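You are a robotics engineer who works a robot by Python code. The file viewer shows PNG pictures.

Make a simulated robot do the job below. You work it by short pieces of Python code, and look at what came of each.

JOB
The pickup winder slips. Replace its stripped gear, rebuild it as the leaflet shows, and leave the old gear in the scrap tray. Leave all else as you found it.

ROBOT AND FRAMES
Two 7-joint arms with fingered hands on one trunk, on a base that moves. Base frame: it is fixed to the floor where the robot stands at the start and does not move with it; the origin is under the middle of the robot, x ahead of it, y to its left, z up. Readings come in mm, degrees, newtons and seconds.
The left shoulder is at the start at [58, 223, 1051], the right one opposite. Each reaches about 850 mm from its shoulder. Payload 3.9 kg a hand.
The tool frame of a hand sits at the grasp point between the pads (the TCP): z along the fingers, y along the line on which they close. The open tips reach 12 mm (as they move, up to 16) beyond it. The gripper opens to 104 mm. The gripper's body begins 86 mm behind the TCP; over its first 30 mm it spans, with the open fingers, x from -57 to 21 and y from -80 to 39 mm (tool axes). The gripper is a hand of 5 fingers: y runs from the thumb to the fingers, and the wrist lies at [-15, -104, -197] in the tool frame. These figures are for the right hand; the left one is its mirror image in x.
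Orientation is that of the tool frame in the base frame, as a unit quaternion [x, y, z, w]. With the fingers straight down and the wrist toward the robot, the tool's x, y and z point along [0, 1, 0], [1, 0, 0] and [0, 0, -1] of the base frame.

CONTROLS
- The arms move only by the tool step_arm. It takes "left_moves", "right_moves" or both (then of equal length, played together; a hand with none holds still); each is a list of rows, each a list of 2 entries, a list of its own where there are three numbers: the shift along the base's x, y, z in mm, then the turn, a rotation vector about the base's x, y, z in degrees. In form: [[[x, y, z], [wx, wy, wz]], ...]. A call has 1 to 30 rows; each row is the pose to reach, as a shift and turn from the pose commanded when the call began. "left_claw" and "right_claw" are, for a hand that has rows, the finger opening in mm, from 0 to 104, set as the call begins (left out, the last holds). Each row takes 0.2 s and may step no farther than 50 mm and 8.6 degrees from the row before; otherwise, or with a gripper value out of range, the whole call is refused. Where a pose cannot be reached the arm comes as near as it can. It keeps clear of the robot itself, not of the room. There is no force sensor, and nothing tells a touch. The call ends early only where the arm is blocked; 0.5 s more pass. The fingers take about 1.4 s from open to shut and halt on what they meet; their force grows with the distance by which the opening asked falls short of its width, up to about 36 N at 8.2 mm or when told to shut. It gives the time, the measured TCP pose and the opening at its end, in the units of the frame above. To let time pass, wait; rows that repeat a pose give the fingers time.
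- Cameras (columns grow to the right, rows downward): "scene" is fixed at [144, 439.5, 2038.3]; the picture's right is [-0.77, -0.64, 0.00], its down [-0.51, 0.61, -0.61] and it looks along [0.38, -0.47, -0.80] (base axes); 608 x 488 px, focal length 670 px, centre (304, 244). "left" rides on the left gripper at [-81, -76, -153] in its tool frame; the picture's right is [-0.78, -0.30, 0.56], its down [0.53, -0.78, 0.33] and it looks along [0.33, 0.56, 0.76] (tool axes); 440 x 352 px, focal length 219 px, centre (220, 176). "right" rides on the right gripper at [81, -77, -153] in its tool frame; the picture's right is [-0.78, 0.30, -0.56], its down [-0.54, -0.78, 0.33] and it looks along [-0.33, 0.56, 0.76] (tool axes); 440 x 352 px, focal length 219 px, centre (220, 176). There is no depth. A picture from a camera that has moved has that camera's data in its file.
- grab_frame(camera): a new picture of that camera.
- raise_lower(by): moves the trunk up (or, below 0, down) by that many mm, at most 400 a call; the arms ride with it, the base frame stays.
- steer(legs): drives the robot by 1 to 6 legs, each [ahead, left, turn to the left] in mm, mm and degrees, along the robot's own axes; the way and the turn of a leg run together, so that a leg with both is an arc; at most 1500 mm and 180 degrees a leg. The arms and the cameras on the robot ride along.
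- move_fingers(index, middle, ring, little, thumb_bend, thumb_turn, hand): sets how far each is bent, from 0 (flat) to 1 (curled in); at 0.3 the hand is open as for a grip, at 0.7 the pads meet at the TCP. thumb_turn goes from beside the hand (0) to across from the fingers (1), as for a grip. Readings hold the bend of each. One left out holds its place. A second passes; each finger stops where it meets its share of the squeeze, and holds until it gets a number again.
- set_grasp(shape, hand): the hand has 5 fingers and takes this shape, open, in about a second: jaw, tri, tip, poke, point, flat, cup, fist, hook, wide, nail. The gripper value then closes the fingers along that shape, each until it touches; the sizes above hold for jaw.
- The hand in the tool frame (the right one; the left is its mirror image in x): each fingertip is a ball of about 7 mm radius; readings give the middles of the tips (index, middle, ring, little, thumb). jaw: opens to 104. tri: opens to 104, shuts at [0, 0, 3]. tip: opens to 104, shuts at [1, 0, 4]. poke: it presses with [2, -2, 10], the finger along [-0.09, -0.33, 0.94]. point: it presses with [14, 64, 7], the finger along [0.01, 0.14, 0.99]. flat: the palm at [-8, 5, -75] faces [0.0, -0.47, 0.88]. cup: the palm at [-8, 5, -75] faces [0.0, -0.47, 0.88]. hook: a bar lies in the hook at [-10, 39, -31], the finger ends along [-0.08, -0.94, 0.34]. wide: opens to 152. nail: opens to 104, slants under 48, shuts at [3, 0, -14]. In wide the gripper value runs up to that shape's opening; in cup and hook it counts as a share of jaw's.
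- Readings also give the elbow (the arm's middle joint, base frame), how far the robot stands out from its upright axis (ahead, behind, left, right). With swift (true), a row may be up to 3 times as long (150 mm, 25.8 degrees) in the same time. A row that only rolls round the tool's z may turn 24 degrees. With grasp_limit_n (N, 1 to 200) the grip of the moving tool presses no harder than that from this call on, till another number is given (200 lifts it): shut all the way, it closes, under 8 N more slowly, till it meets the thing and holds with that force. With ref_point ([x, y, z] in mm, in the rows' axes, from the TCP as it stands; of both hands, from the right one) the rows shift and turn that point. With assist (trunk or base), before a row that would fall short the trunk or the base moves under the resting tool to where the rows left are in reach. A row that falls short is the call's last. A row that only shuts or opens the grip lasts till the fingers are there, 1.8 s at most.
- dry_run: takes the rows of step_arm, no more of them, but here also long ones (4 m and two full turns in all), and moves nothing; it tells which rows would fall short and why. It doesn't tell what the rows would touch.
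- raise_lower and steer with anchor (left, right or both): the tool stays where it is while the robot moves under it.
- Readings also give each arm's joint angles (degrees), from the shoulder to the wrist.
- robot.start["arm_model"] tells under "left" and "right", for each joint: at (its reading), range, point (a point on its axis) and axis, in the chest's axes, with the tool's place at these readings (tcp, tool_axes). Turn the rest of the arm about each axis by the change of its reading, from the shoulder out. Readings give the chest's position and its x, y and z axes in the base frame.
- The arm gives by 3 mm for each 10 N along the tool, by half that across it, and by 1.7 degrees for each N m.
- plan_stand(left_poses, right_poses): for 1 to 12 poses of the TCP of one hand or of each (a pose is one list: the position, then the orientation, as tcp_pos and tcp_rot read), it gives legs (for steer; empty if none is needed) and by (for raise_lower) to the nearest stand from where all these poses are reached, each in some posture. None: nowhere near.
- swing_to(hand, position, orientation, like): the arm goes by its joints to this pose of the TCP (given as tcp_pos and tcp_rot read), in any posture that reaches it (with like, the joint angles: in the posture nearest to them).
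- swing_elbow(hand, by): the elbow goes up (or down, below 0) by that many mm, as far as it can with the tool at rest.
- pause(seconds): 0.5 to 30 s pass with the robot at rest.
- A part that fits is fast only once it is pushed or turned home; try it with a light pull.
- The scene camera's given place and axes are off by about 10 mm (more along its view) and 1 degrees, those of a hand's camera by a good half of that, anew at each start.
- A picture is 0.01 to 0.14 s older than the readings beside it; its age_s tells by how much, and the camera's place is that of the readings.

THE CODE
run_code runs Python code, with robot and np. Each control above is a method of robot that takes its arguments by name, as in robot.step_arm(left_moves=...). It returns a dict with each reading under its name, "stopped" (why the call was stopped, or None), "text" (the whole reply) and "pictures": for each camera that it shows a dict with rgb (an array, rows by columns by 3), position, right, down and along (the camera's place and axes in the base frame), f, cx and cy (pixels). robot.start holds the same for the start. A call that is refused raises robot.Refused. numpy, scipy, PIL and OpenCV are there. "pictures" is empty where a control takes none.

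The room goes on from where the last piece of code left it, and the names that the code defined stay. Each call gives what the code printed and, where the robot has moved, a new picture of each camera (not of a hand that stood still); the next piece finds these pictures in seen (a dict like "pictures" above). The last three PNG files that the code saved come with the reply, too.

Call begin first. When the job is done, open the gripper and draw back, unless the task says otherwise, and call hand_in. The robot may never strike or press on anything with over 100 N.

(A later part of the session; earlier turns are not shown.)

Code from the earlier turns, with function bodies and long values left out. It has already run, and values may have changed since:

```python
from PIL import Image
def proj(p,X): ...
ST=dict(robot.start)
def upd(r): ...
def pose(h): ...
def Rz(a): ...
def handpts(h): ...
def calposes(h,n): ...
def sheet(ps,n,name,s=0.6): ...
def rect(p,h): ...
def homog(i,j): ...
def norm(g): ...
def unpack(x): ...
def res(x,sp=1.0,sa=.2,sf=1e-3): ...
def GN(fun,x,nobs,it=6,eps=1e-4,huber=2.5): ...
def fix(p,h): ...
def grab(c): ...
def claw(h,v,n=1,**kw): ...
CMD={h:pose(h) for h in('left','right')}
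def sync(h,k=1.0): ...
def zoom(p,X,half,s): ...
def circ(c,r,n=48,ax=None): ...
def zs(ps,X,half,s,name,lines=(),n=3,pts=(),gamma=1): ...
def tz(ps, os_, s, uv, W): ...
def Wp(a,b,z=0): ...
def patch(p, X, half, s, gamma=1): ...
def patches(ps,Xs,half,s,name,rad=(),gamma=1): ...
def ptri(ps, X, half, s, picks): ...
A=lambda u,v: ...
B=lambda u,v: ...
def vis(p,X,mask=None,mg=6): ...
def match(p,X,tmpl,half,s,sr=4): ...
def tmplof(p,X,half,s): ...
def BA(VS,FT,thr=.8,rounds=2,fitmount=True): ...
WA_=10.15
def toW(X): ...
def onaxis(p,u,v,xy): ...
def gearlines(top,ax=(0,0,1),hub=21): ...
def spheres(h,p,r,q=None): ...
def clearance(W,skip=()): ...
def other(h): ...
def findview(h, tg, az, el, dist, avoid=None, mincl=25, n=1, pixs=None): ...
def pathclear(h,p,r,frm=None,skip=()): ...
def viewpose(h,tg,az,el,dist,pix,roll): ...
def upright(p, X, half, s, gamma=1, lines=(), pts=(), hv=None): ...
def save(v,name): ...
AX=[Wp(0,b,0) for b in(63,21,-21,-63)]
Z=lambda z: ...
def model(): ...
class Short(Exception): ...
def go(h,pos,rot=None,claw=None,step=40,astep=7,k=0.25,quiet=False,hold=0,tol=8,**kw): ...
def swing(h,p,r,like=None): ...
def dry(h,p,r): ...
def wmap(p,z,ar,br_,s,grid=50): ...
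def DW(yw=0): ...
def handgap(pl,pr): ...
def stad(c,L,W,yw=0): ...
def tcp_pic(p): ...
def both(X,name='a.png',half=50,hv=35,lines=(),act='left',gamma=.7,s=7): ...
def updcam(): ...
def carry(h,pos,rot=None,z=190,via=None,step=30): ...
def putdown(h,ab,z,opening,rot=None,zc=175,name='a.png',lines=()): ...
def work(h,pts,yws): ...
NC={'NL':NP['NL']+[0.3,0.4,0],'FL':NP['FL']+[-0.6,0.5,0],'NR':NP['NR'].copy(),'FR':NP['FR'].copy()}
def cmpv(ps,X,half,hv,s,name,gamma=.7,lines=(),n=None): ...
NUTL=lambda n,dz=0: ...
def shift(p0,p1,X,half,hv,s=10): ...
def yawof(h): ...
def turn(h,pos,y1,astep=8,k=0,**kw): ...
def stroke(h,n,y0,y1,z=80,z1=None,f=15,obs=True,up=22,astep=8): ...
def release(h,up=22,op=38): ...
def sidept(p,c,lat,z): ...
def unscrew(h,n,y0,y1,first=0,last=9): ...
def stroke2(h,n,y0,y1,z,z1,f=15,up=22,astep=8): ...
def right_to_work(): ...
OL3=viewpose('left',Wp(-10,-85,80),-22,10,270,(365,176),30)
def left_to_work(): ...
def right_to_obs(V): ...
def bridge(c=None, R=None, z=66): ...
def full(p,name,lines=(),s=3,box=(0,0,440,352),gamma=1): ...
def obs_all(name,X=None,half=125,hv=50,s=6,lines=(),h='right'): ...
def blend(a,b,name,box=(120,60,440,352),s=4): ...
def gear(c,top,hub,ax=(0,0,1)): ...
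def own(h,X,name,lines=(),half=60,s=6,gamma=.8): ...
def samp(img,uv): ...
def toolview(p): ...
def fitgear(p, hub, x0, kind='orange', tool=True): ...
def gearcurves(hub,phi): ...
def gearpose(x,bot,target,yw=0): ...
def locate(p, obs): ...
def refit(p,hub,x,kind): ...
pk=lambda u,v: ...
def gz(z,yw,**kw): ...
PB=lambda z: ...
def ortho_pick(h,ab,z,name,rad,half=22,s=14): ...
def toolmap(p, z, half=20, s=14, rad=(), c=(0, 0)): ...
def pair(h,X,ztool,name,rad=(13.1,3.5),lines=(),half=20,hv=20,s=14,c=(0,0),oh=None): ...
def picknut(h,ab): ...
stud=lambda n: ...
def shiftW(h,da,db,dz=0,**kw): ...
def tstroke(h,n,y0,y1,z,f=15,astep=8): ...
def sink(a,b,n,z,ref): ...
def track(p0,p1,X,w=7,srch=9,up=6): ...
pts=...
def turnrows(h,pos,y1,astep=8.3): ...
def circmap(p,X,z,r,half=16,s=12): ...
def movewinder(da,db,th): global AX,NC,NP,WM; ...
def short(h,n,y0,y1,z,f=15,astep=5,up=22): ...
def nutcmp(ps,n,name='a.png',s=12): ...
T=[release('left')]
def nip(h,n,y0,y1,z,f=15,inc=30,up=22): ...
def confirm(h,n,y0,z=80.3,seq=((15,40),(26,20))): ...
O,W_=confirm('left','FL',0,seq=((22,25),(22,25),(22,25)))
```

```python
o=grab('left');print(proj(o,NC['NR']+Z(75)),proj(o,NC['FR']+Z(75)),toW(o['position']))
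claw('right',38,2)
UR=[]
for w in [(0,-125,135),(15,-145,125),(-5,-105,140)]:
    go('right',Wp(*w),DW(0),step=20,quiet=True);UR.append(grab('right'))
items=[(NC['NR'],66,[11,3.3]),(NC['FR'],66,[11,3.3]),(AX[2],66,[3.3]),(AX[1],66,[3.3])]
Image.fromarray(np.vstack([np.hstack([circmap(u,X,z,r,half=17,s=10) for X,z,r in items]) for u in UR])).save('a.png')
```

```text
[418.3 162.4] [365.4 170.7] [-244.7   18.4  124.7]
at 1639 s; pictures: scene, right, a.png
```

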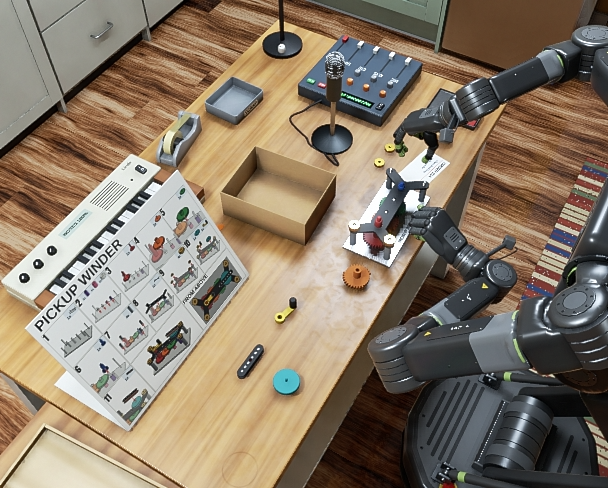

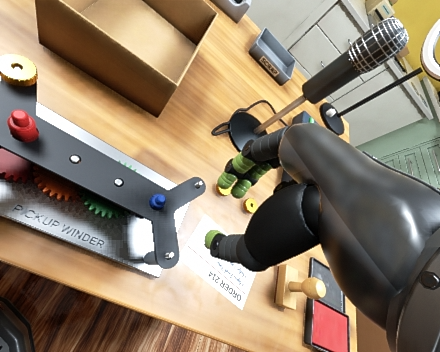

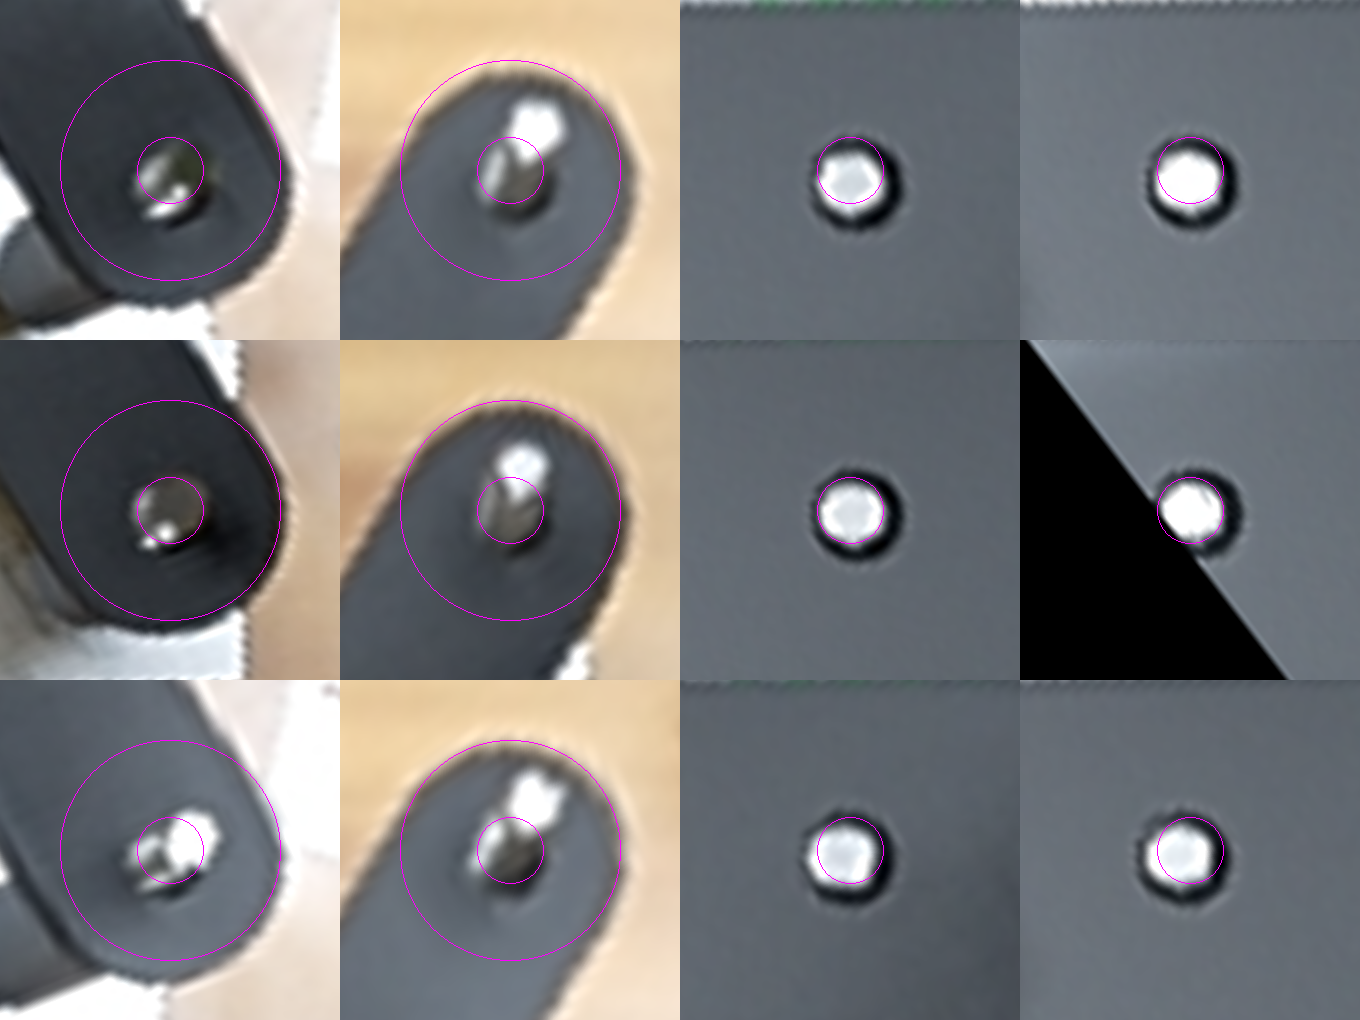

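```python
for k in ('NR','FR'): NC[k]=NC[k]+Rz(WA_).apply([-0.7,0,0])
AX[:]=[x+Rz(WA_).apply([-0.4,0.1,0]) for x in AX]
cpos=o['position'];R4=Rz(-4)
OL3b=(cpos+R4.apply(OL3[0]-cpos),R4*OL3[1]);assert dry('left',*OL3b);go('left',*OL3b,step=10)
o=grab('left');print(proj(o,NC['NR']+Z(75)))
go('right',Wp(100,-160,130),DW(0),step=25,quiet=True)
print(pathclear('right',Wp(100,-160,13),DW(0)))
go('right',Wp(100,-160,48),DW(0),step=20)
q=ortho_pick('right',(100,-160),13.2,'a.png',[13.1,3.3])
```

```text
left W [-71.1  43.9 121.7] err [-0.8  0.5 -0.2] ang [ 0.1  0.3 -0.1] gap 0.0 q [  52   17 -111  111  -57  -92  102]
[396.8 174.1]
(np.float64(14.518696490253554), 'winder')
right W [ 100.6 -160.6   49.8] err [ 0.7 -0.5  1.8] ang [ 0.   0.  -0.2] gap 39.3 q [ 66  49 -82  89  45 -52  52]
at 1644 s; pictures: scene, right, left, a.png
```

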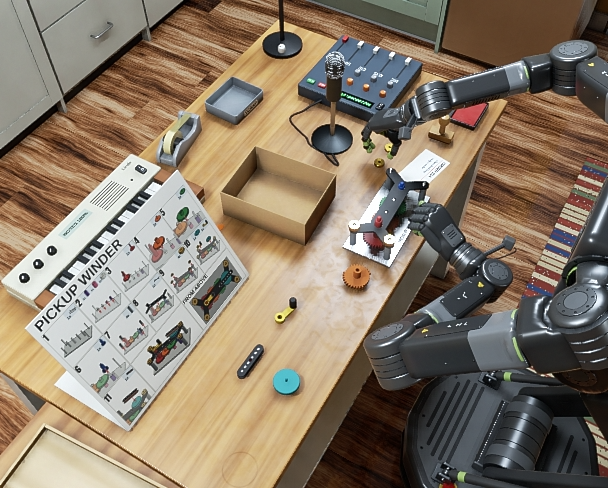

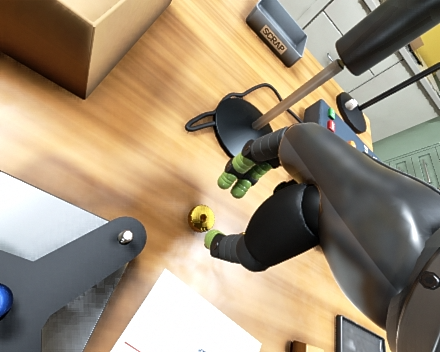

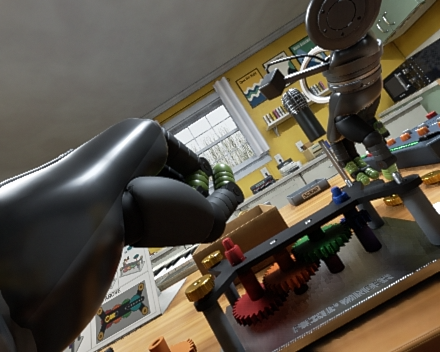

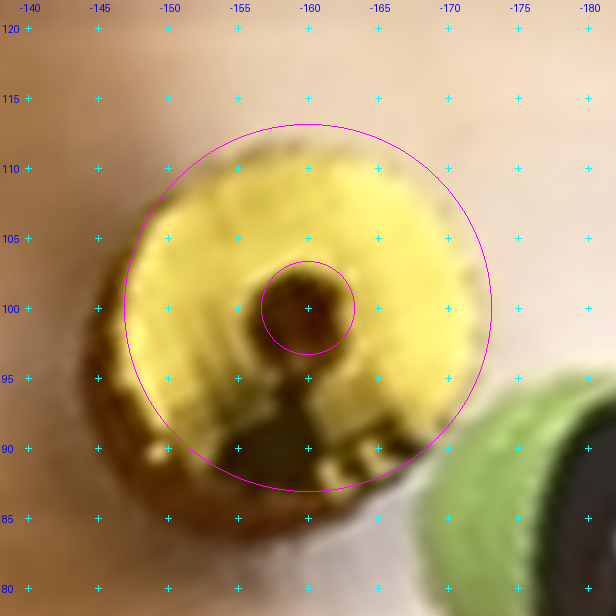

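```python
picknut('right',(99.2,-159.2))
go('right',Wp(99,-160,118),step=15,quiet=True)
go('right',NC['NR']+Z(115),step=25,quiet=True)
turn('right',NC['NR']+Z(110),120,k=.25);print(ST['right_joint angles'])
go('right',NC['NR']+Z(96),step=6)
def nutview(h,n,name='a.png',zc=83):
    a,o=pair(h,NC[n]+Z(zc),0,name,lines=stud(n));tp,tr=tcp_pic(a)
    u=upright(a,NC[n]+Z(80),20,14,gamma=.7,hv=20,lines=stud(n)+[np.array([tp,tp-Z(30)])])
    Image.fromarray(np.hstack([np.array(Image.open(name)),u['rgb']])).save(name)
    for nm,p in (('own',a),('obs',o)):
        d=toW(NC[n])-toW(p['position']);d=d[:2]/np.linalg.norm(d[:2]);print(nm,'picture right =',np.round([d[1],-d[0]],2))
    print('tool x,y in W',np.round(Rz(-WA_).apply(tr.apply(np.eye(3)[:2]))[:,:2],2).tolist())
    return a,o
a,o=nutview('right','NR')
```

```text
19.7 [[9.7, 15.9, 4.1], [-8.3, 16.5, 4.3], [-26.0, -3.8, -64.8], [-37.0, -5.5, -69.3], [0.7, -17.0, 2.2]]
[74.9, 48.6, -82.8, 86.6, 116.6, -81.5, -87.9]
right W [-42.8 -99.3  95.8] err [ 0.3 -0.5 -0.2] ang [-0.   0.1  0.1] gap 19.0 q [ 74  48 -83  86 116 -80 -89]
a.png cmd [-43.  -98.9  96. ] pic-cmd [-0.8 -1.6  1.2] gap 19.0 [16.5, 16.8, -15.9]
own picture right = [ 1.  -0.3]
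obs picture right = [-0.5 -0.9]
tool x,y in W [[-0.86, -0.5], [-0.5, 0.86]]
at 1659 s; pictures: scene, right, a.png
```

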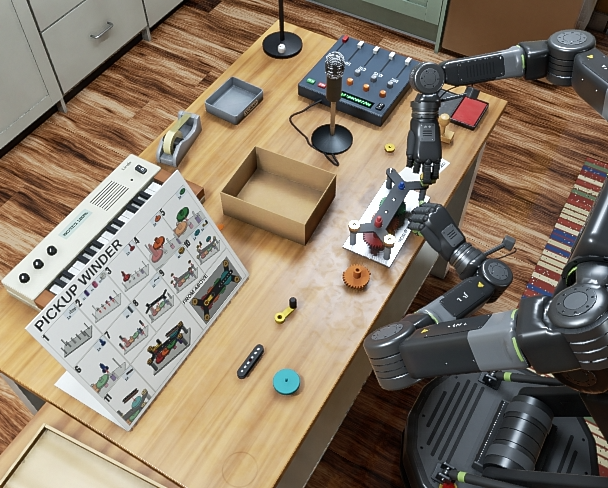

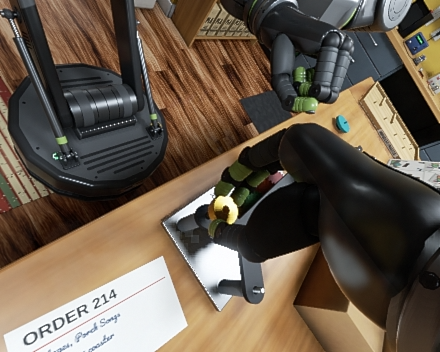

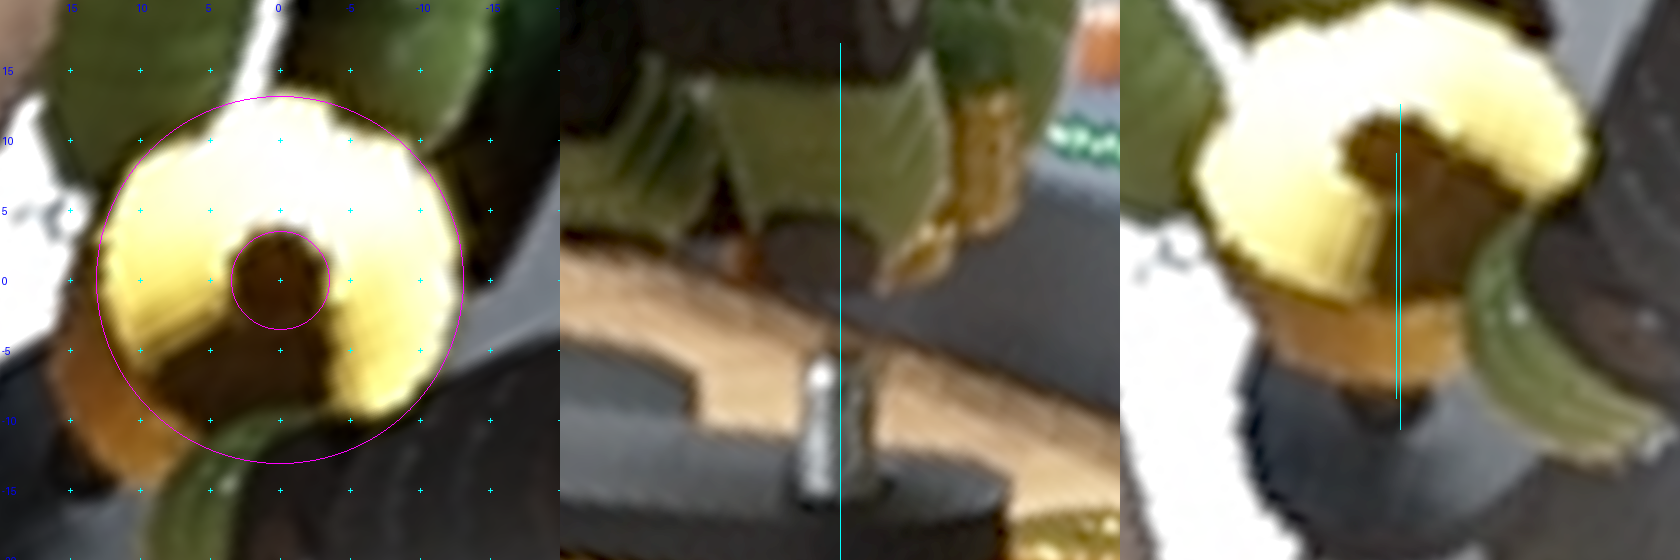

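```python
shiftW('right',-0.3,0.1,-5.4)
w=toW(CMD['right'][0]);print(w)
go('right',Wp(w[0],w[1],85.5),step=0.7,k=0,quiet=True);o1_=grab('left')
go('right',Wp(w[0],w[1],82.5),step=0.7,k=0,quiet=True)
a,o=nutview('right','NR',zc=77)
```

```text
[-43.3 -98.8  90.6]
a.png cmd [-43.3 -98.8  82.5] pic-cmd [-1.  -1.8  1.9] gap 19.8 [15.1, 14.9, -15.9]
own picture right = [ 1.  -0.3]
obs picture right = [-0.5 -0.9]
tool x,y in W [[-0.86, -0.5], [-0.5, 0.86]]
at 1663 s; pictures: scene, right, a.png
```

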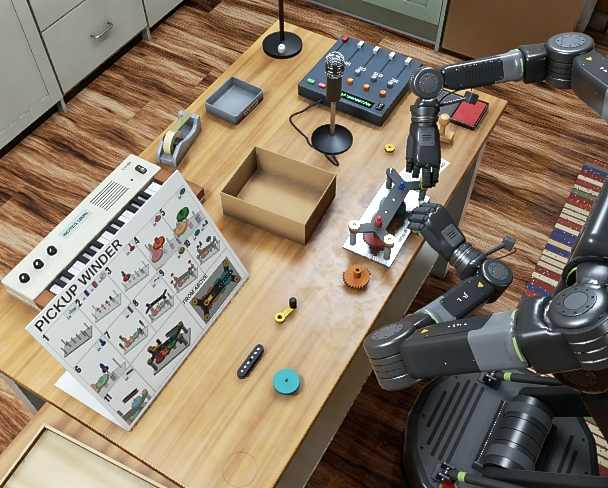

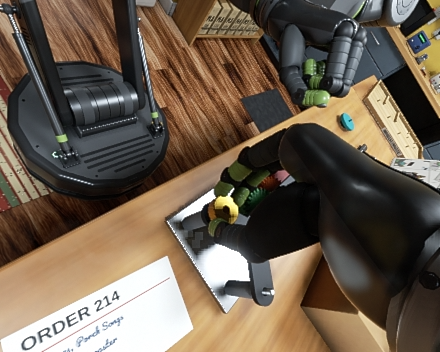

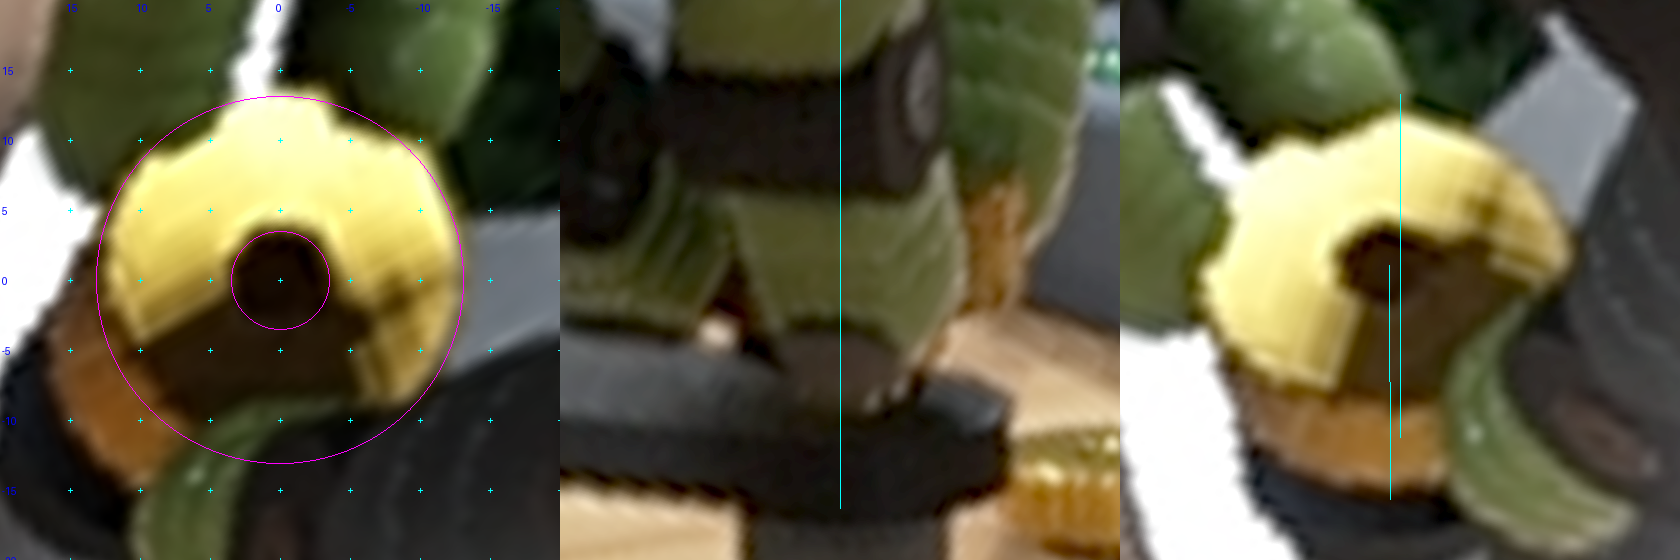

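```python
turn('right',NC['NR']+Z(81.5),-60,astep=7);print(ST['right_finger_gap'],pose('right')[0]-CMD['right'][0],ST['right_joint angles'])
T=[release('right')]
for z in (82,81.5):
    T.append(tstroke('right','NR',120,-60,z))
    print(sink(T[0],T[-1],'NR',80,NC['NR']+Z(55)))
nutcmp(T,'NR')
```

```text
19.8 [-0.4  0.6  1.1] [63.5, 38.2, -80.9, 114.3, 38.2, -115.2, 126.7]
gap 16.8 yaw lag -0.0 [-1.   0.3  1.5] (np.float64(-0.4), 0.95, 1.0)
gap 16.4 yaw lag 0.1 [-0.1  0.1  1.3] (np.float64(-0.9), 0.92, 1.0)
at 1701 s; pictures: scene, right, a.png
```

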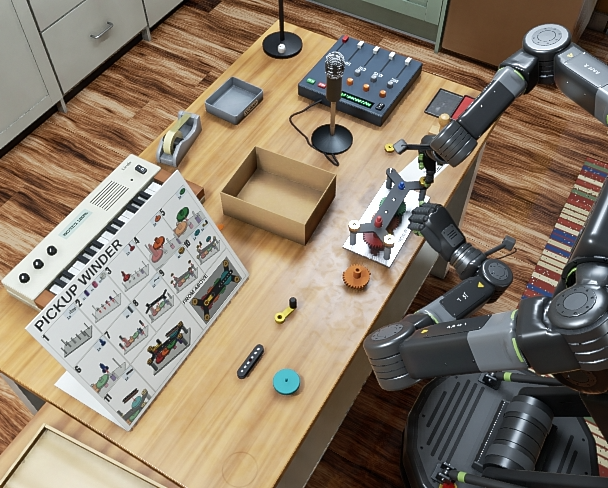

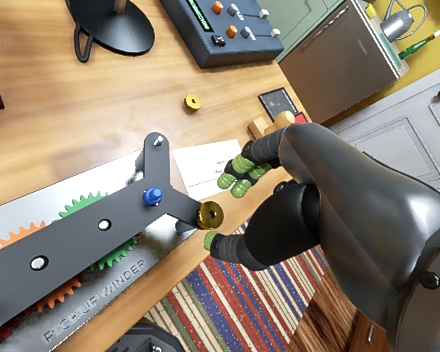

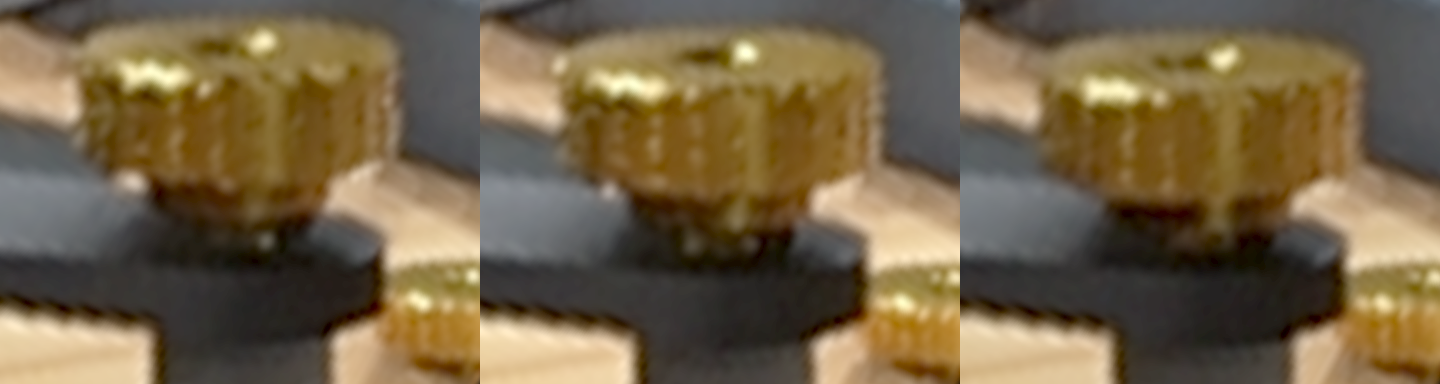

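```python
for z in (80.8,80.4,80.2,80.2):
    T.append(tstroke('right','NR',120,-57,z))
    print(sink(T[0],T[-1],'NR',80,NC['NR']+Z(55)))
for i in range(3):
    t,s_=nip('right','NR',120,-57,79.8);T.append(t);print(sink(T[0],T[-1],'NR',80,NC['NR']+Z(55)))
    if s_: break
nutcmp(T[-3:],'NR')
```

```text
gap 17.1 yaw lag 0.1 [-0.6  0.   0.5] (np.float64(-1.4), 0.89, 1.0)
gap 14.3 yaw lag -0.1 [-0.1  0.5  1.3] (np.float64(-1.9), 0.83, 1.0)
gap 17.5 yaw lag 0.0 [ 0.1  0.1 -0.9] (np.float64(-2.5), 0.8, 1.0)
gap 16.9 yaw lag 0.0 [1.2 0.6 0.5] (np.float64(-3.0), 0.77, 1.0)
90: e1.3 tx0.4 g18.1 l0.3 | 60: e1.4 tx0.4 g18.1 l-0.1 | 30: e1.6 tx-0.8 g16.2 l-0.3 | 0: e1.3 tx-0.4 g15.8 l-0.0 | -30: e1.4 tx-1.6 g15.4 l0.2 | -57: e1.7 tx-1.6 g14.8 l0.2 
(np.float64(-3.2), 0.74, 1.0)
90: e2.5 tx-3.0 g18.6 l0.2 | 60: e1.4 tx-1.2 g18.2 l0.4 | 30: e5.9 tx4.5 g14.5 l0.4 SLIP
(np.float64(-3.2), 0.71, 1.0)
at 1793 s; pictures: scene, right, a.png
```

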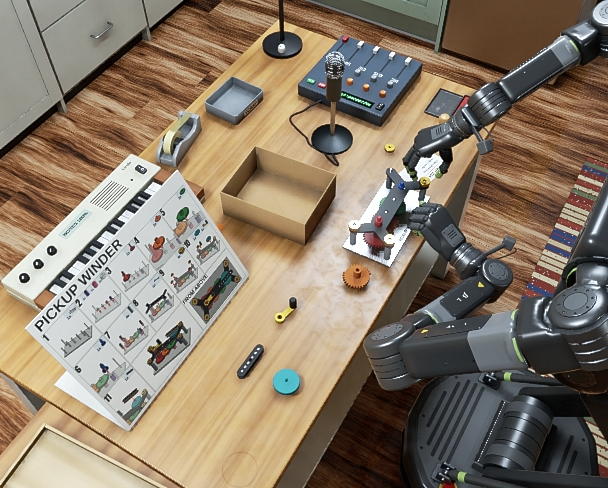

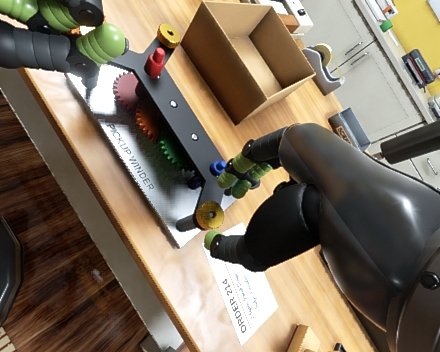

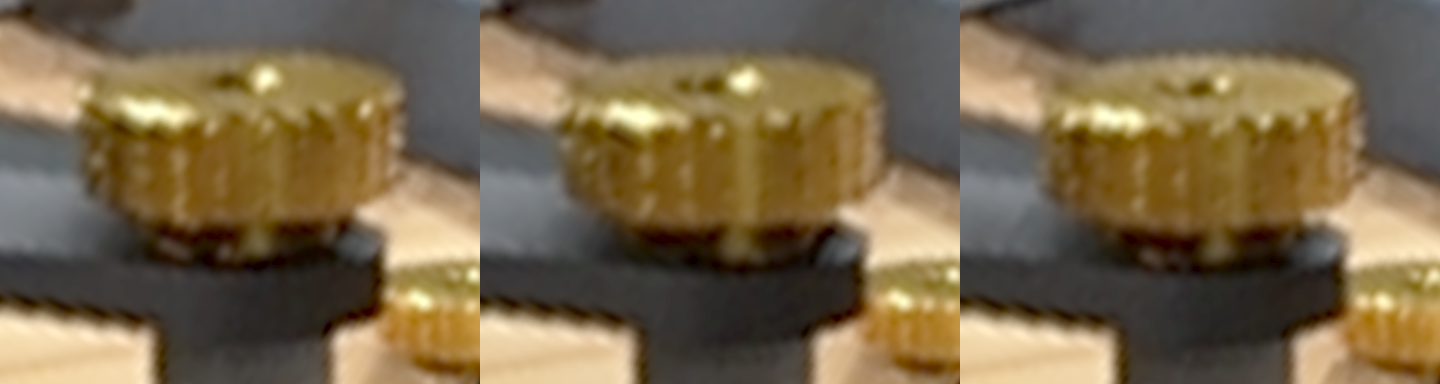

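```python
O,W_=confirm('right','NR',20,z=79.8,seq=((22,25),(22,25),(24,25)))
for k,X in (('NL',NC['NL']+Z(72)),('NRb',NC['NR']+Z(30)),('FR',NC['FR']+Z(72)),('bg',Wp(100,-221,8))): print(k,track(T[0],O[-1],X)[1:])
print([sink(T[0],t,'NR',80,NC['NR']+Z(55)) for t in O])
```

```text
gap 19.8 16.6 yaw lag 0.4 [ 0.8 -0.9 -0.1] [-0.5  0.3  0. ] [  8.6  16.6  -8.8  15.1   0.4 -17.9] [  8.9  13.8  -8.8  15.1  -3.8 -17.2]
gap 19.9 16.6 yaw lag 0.4 [ 0.1 -0.5 -0.5] [0.4 1.4 0. ] [  8.   15.7 -10.1  14.4   0.4 -16.6] [  8.7  13.6  -9.1  15.2  -3.3 -17.3]
gap 15.7 0.0 yaw lag -0.4 [ 0.  -1.1 -1. ] [ 3.2  0.1 -0.8] [  8.7  13.7  -7.9   9.9  -1.1 -13.3] [ 7.9  1.4 -8.8  6.8 -7.8  3.8]
NL (array([-8.3,  4.3]), np.float32(0.9540857))
NRb (array([9. , 2.7]), np.float32(0.8079811))
FR (array([-0.3,  0.2]), np.float32(0.7854366))
bg (array([-5.3,  5.2]), np.float32(0.5640674))
[(np.float64(-3.3), 0.74, 1.0), (np.float64(-3.3), 0.76, 1.0), (np.float64(-3.2), 0.73, 1.0), (np.float64(15.5), 0.25, 0.39)]
at 1820 s; pictures: scene, right, a.png
```

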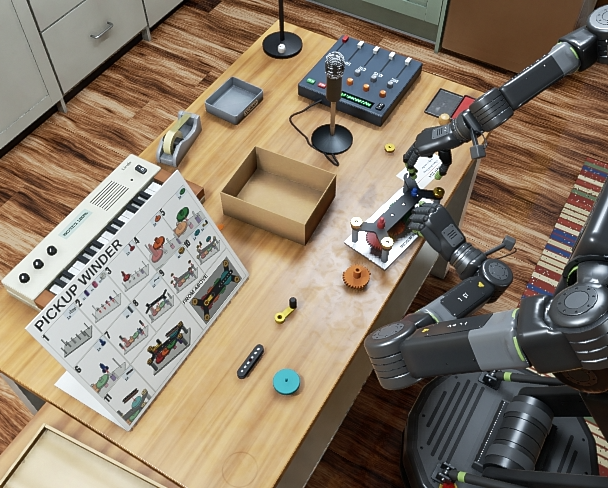

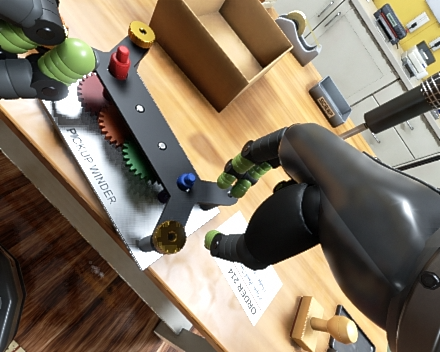

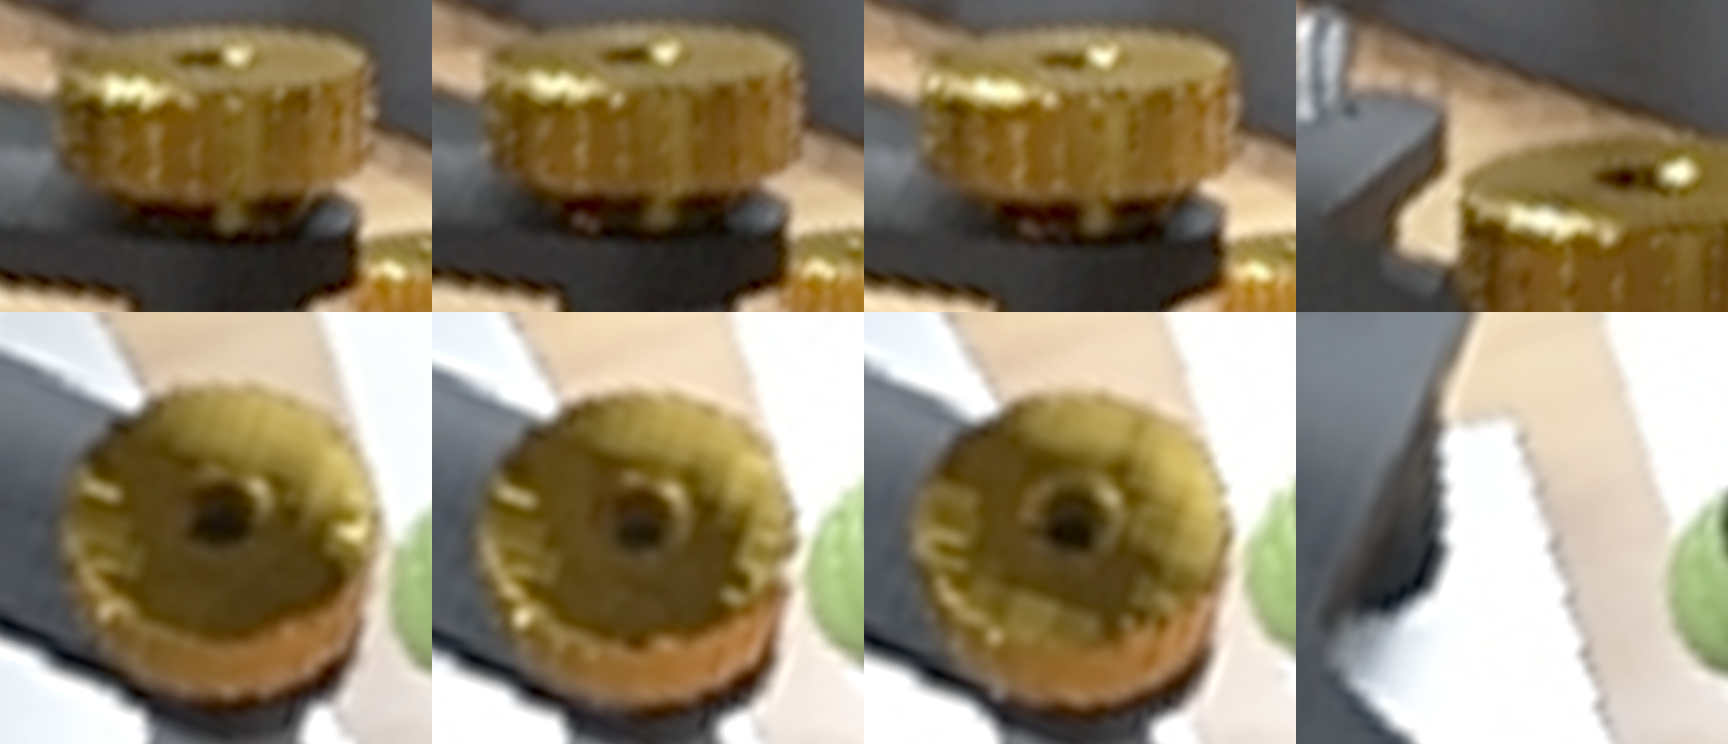

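```python
sync('right',0.5)
go('right',Wp(-30,-100,150),DW(10),step=15,quiet=True)
UR=[]
for w in [(-30,-110,150),(-20,-140,135)]:
    go('right',Wp(*w),DW(0),step=20,quiet=True);UR.append(grab('right'))
Image.fromarray(wmap(UR[0],66,(-150,110),(-170,150),4,20)).save('a.png')
Image.fromarray(wmap(UR[0],0,(-180,110),(-260,150),3,20)).save('b.png')
sc=grab('scene');Image.fromarray(sc['rgb'][130:310,310:490]).resize((900,900),Image.LANCZOS).save('c.png')
```

```text
at 1823 s; pictures: scene, right, a.png, b.png, c.png
```

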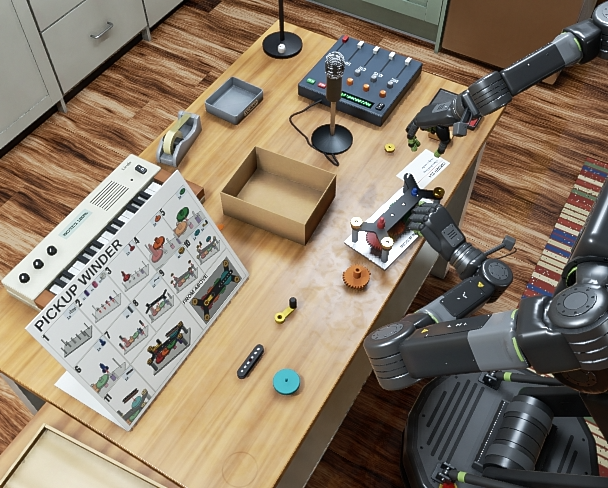

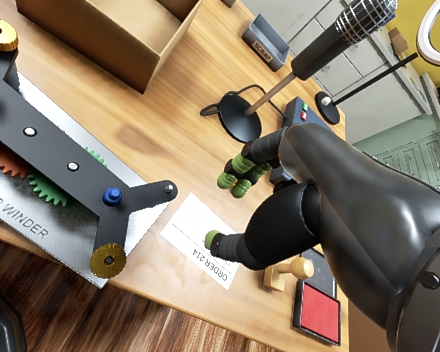

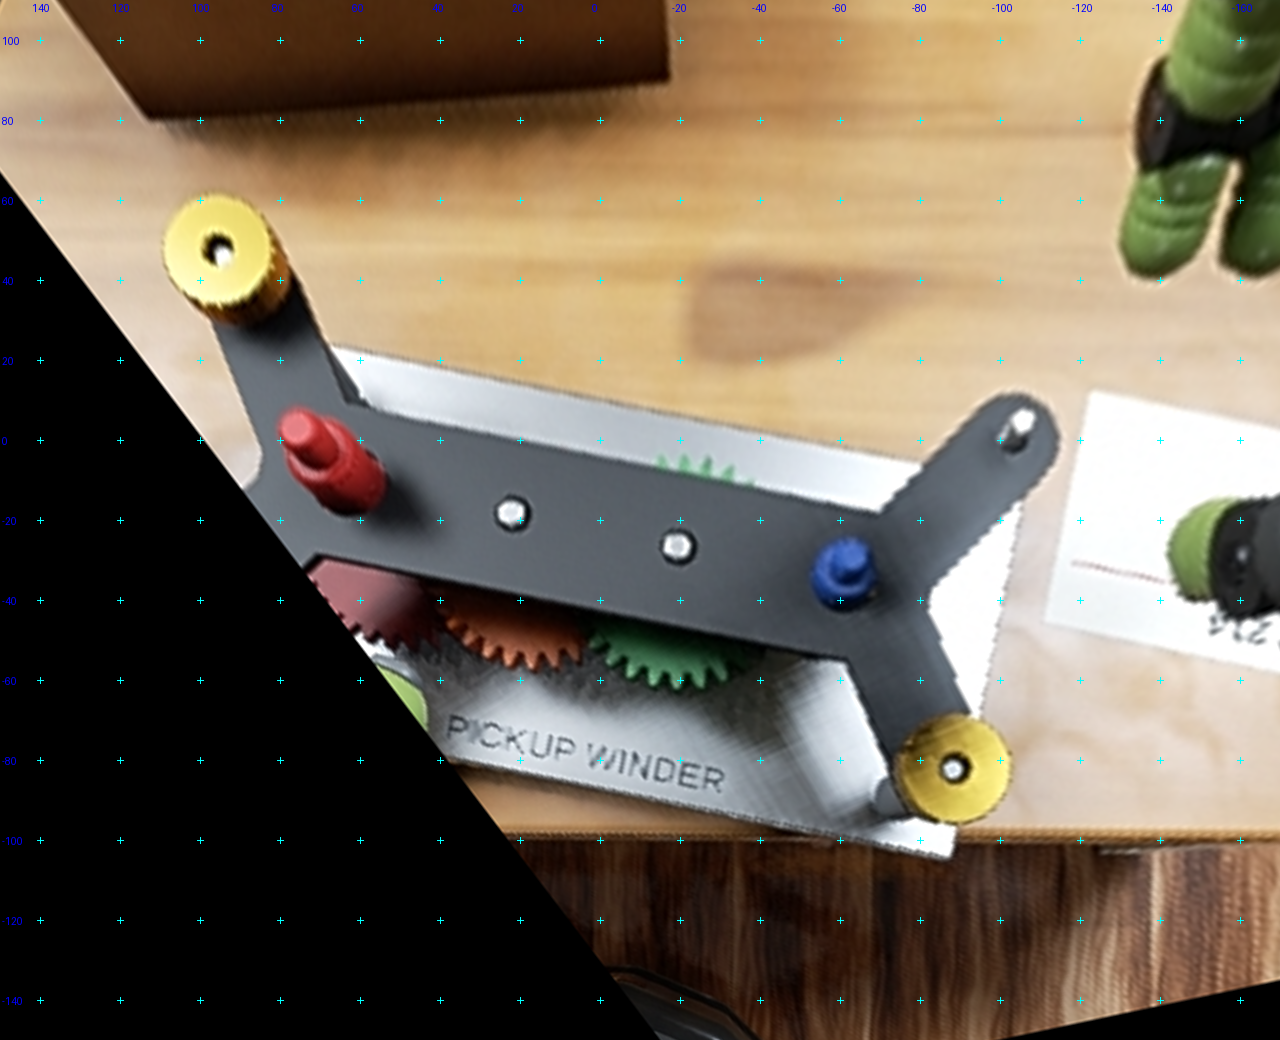

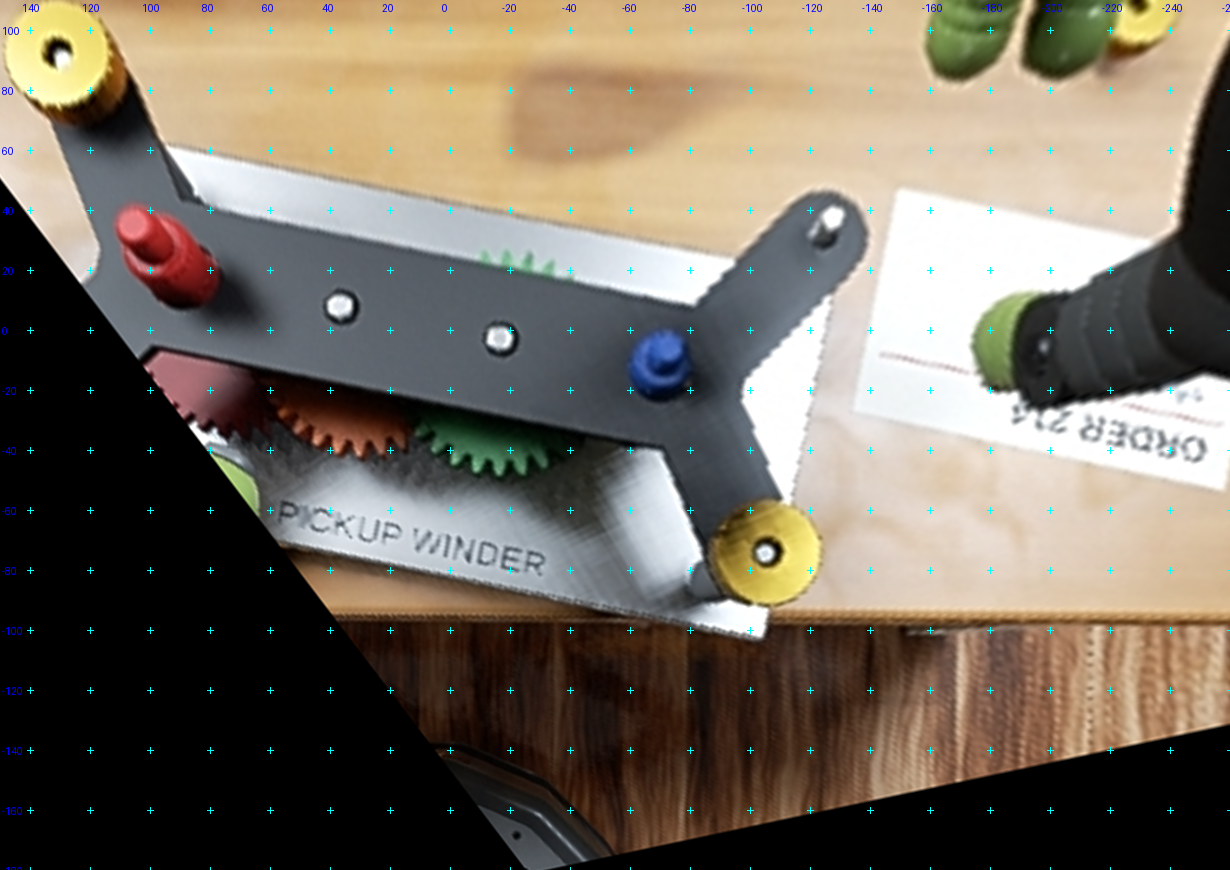

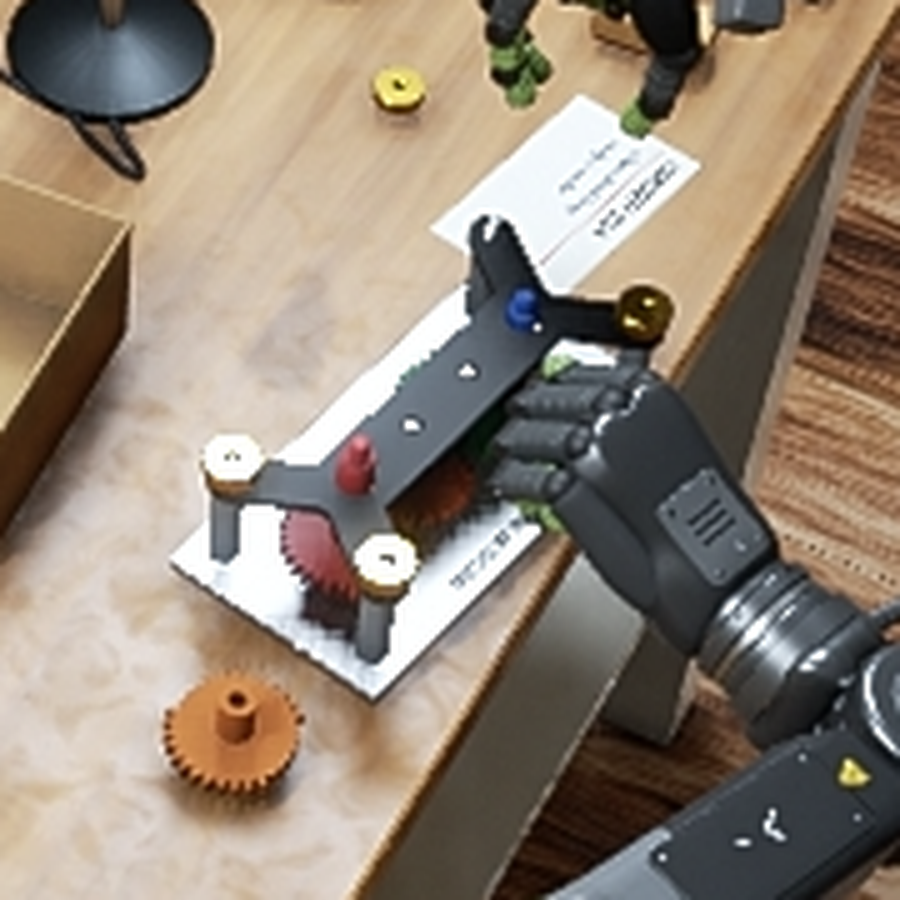

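```python
Pg=Wp(-30.65,-39.9,0)
try:
    print(handgap('right',Pg+Z(66.5),DW(-11.4)),handgap('right',Wp(0,-42,66.5),DW(0)))
except Exception as e: print(e)
print(dry('right',Pg+Z(125),DW(-11.4)))
```

```text
handgap() takes 2 positional arguments but 3 were given
True
at 1823 s; pictures: scene
```

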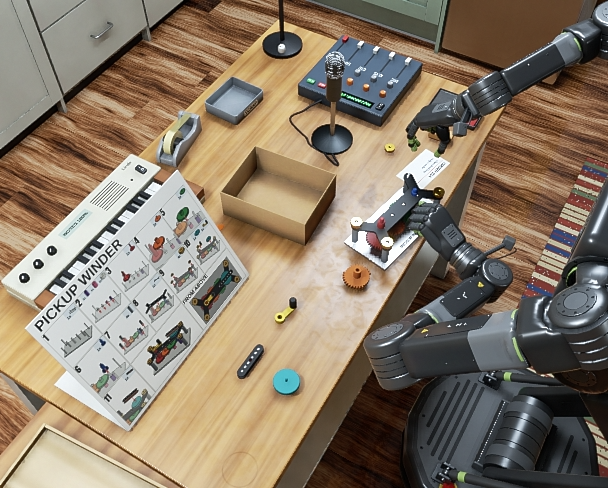

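```python
for d in ([0,0,0],[-25,30,0],[-40,40,0],[-40,50,5]):
    pl=(OL3b[0]+Rz(WA_).apply(d),OL3b[1])
    print(d,[round(handgap(pl,(Pg+Z(z),DW(-11.4))),1) for z in (66.5,125)],round(handgap(pl,(Wp(0,-42,66.5),DW(0))),1),dry('left',*pl))
```

```text
[0, 0, 0] [np.float64(13.4), np.float64(33.7)] 20.4 True
[-25, 30, 0] [np.float64(27.5), np.float64(71.8)] 36.2 True
[-40, 40, 0] [np.float64(35.5), np.float64(87.7)] 47.1 True
[-40, 50, 5] [np.float64(34.7), np.float64(86.0)] 48.1 True
at 1823 s; pictures: scene
```

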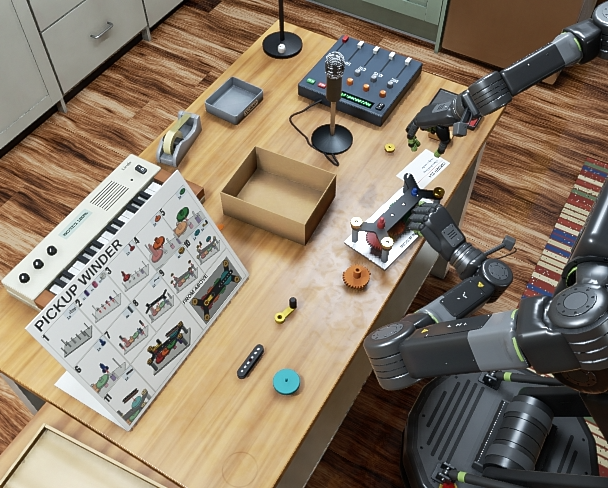

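```python
go('left',OL3b[0]+Rz(WA_).apply([-40,30,0]),OL3b[1],step=20,quiet=True)
go('right',Pg+Z(135),DW(-11.4),claw=56,step=20,quiet=True)
go('right',Pg+Z(95),step=15)
a=grab('right');Image.fromarray(toolmap(a,29,45,7,(),(0,0))).save('b.png')
go('right',Pg+Z(66.3),step=6)
a,o=pair('right',Pg+Z(66),0,'a.png',rad=(),half=45,hv=45,s=7)
```

```text
right W [-31.5 -39.   95.6] err [-1.   0.8  0.6] ang [-0.1  0.3  0.1] gap 54.5 q [  83   43 -103  122   38  -81   99]
right W [-30.5 -41.3  66. ] err [ 0.3 -1.3 -0.3] ang [0.1 0.2 0.1] gap 54.5 q [  80   42 -105  120   33  -79  100]
a.png cmd [-30.6 -40.2  66.2] pic-cmd [-2.8  0.5 -0.3] gap 54.5 [34.4, 35.4, -35.8]
at 1828 s; pictures: scene, right, left, b.png, a.png
```

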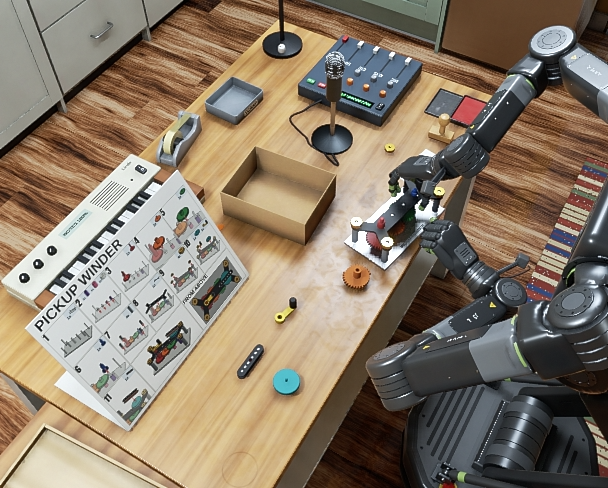

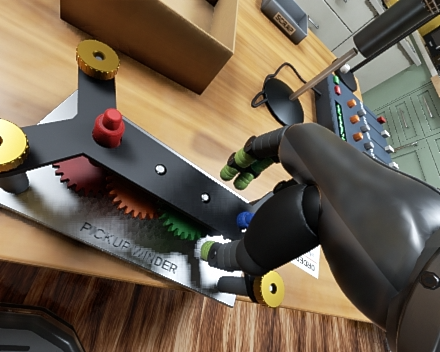

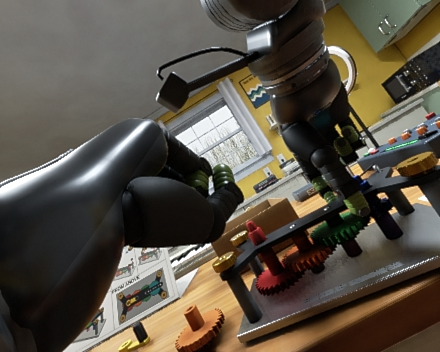

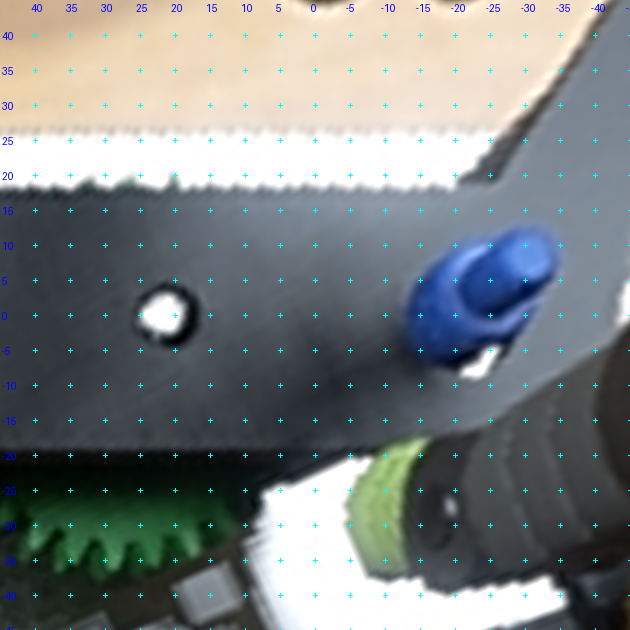

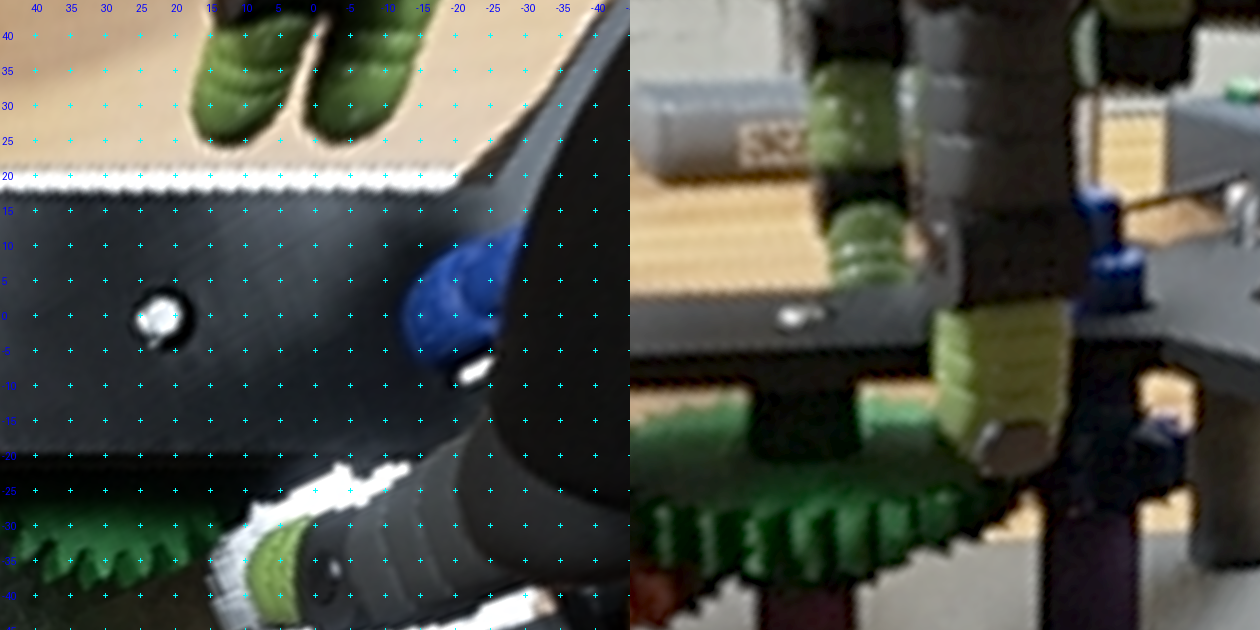

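```python
claw('right',38,2,grasp_limit_n=30);claw('right',29,3);print(ST['right_finger_gap'],ST['right_fingertips'])
P0=CMD['right'][0].copy();P1=Wp(0,-42,66.3)
go('right',P0+0.5*(P1-P0),DW(-5.7),step=1.5,astep=1,k=0)
print(ST['right_finger_gap'],ST['right_fingertips'])
a=grab('right');Image.fromarray(wmap(a,66,(-110,90),(-130,130),4,20)).save('a.png')
```

```text
29.5 [[8.9, 22.0, 4.2], [-8.2, 23.8, 4.5], [-25.0, -6.6, -55.6], [-37.2, -7.7, -61.9], [-0.2, -22.5, 3.0]]
right err [-2.5  1.4  9.3] [ 0.5  0.7 -0.4] ['time_s: 1833.9', "right joints allow a turn about the tool's z of: [100.0, -50.0]", 'trunk travel left (down, up): [-319.0, 72.0]', 'robot x, y, heading: [173.2, -413.3, 9.7]', 'stands out: [507.0, 355.0, 392.0, 502.0]', 'chest position: [149.4, -417.4, 1206.7]', 'chest axes: [[0.986, 0.1656, -0.0181], [-0.1656, 0.9862, -0.0003], [0.0178, 0.0033, 0.9998]]'] [81.7, 42.9, -105.1, 117.2, 35.7, -72.9, 94.2]
Traceback (most recent call last):
  File "code158", line 3, in <module>
    go('right',P0+0.5*(P1-P0),DW(-5.7),step=1.5,astep=1,k=0)
    ~~^^^^^^^^^^^^^^^^^^^^^^^^^^^^^^^^^^^^^^^^^^^^^^^^^^^^^^
  File "code42", line 14, in go
    print(h,'err',e,ea,[l for l in r['text'].split('\n') if not l.startswith(('left_','right_'))],ST[h+'_joint angles']);sync(h);raise Short()
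                                                                                                                                 ^^^^^^^^^^^^^
Short
at 1834 s; pictures: scene, right
```

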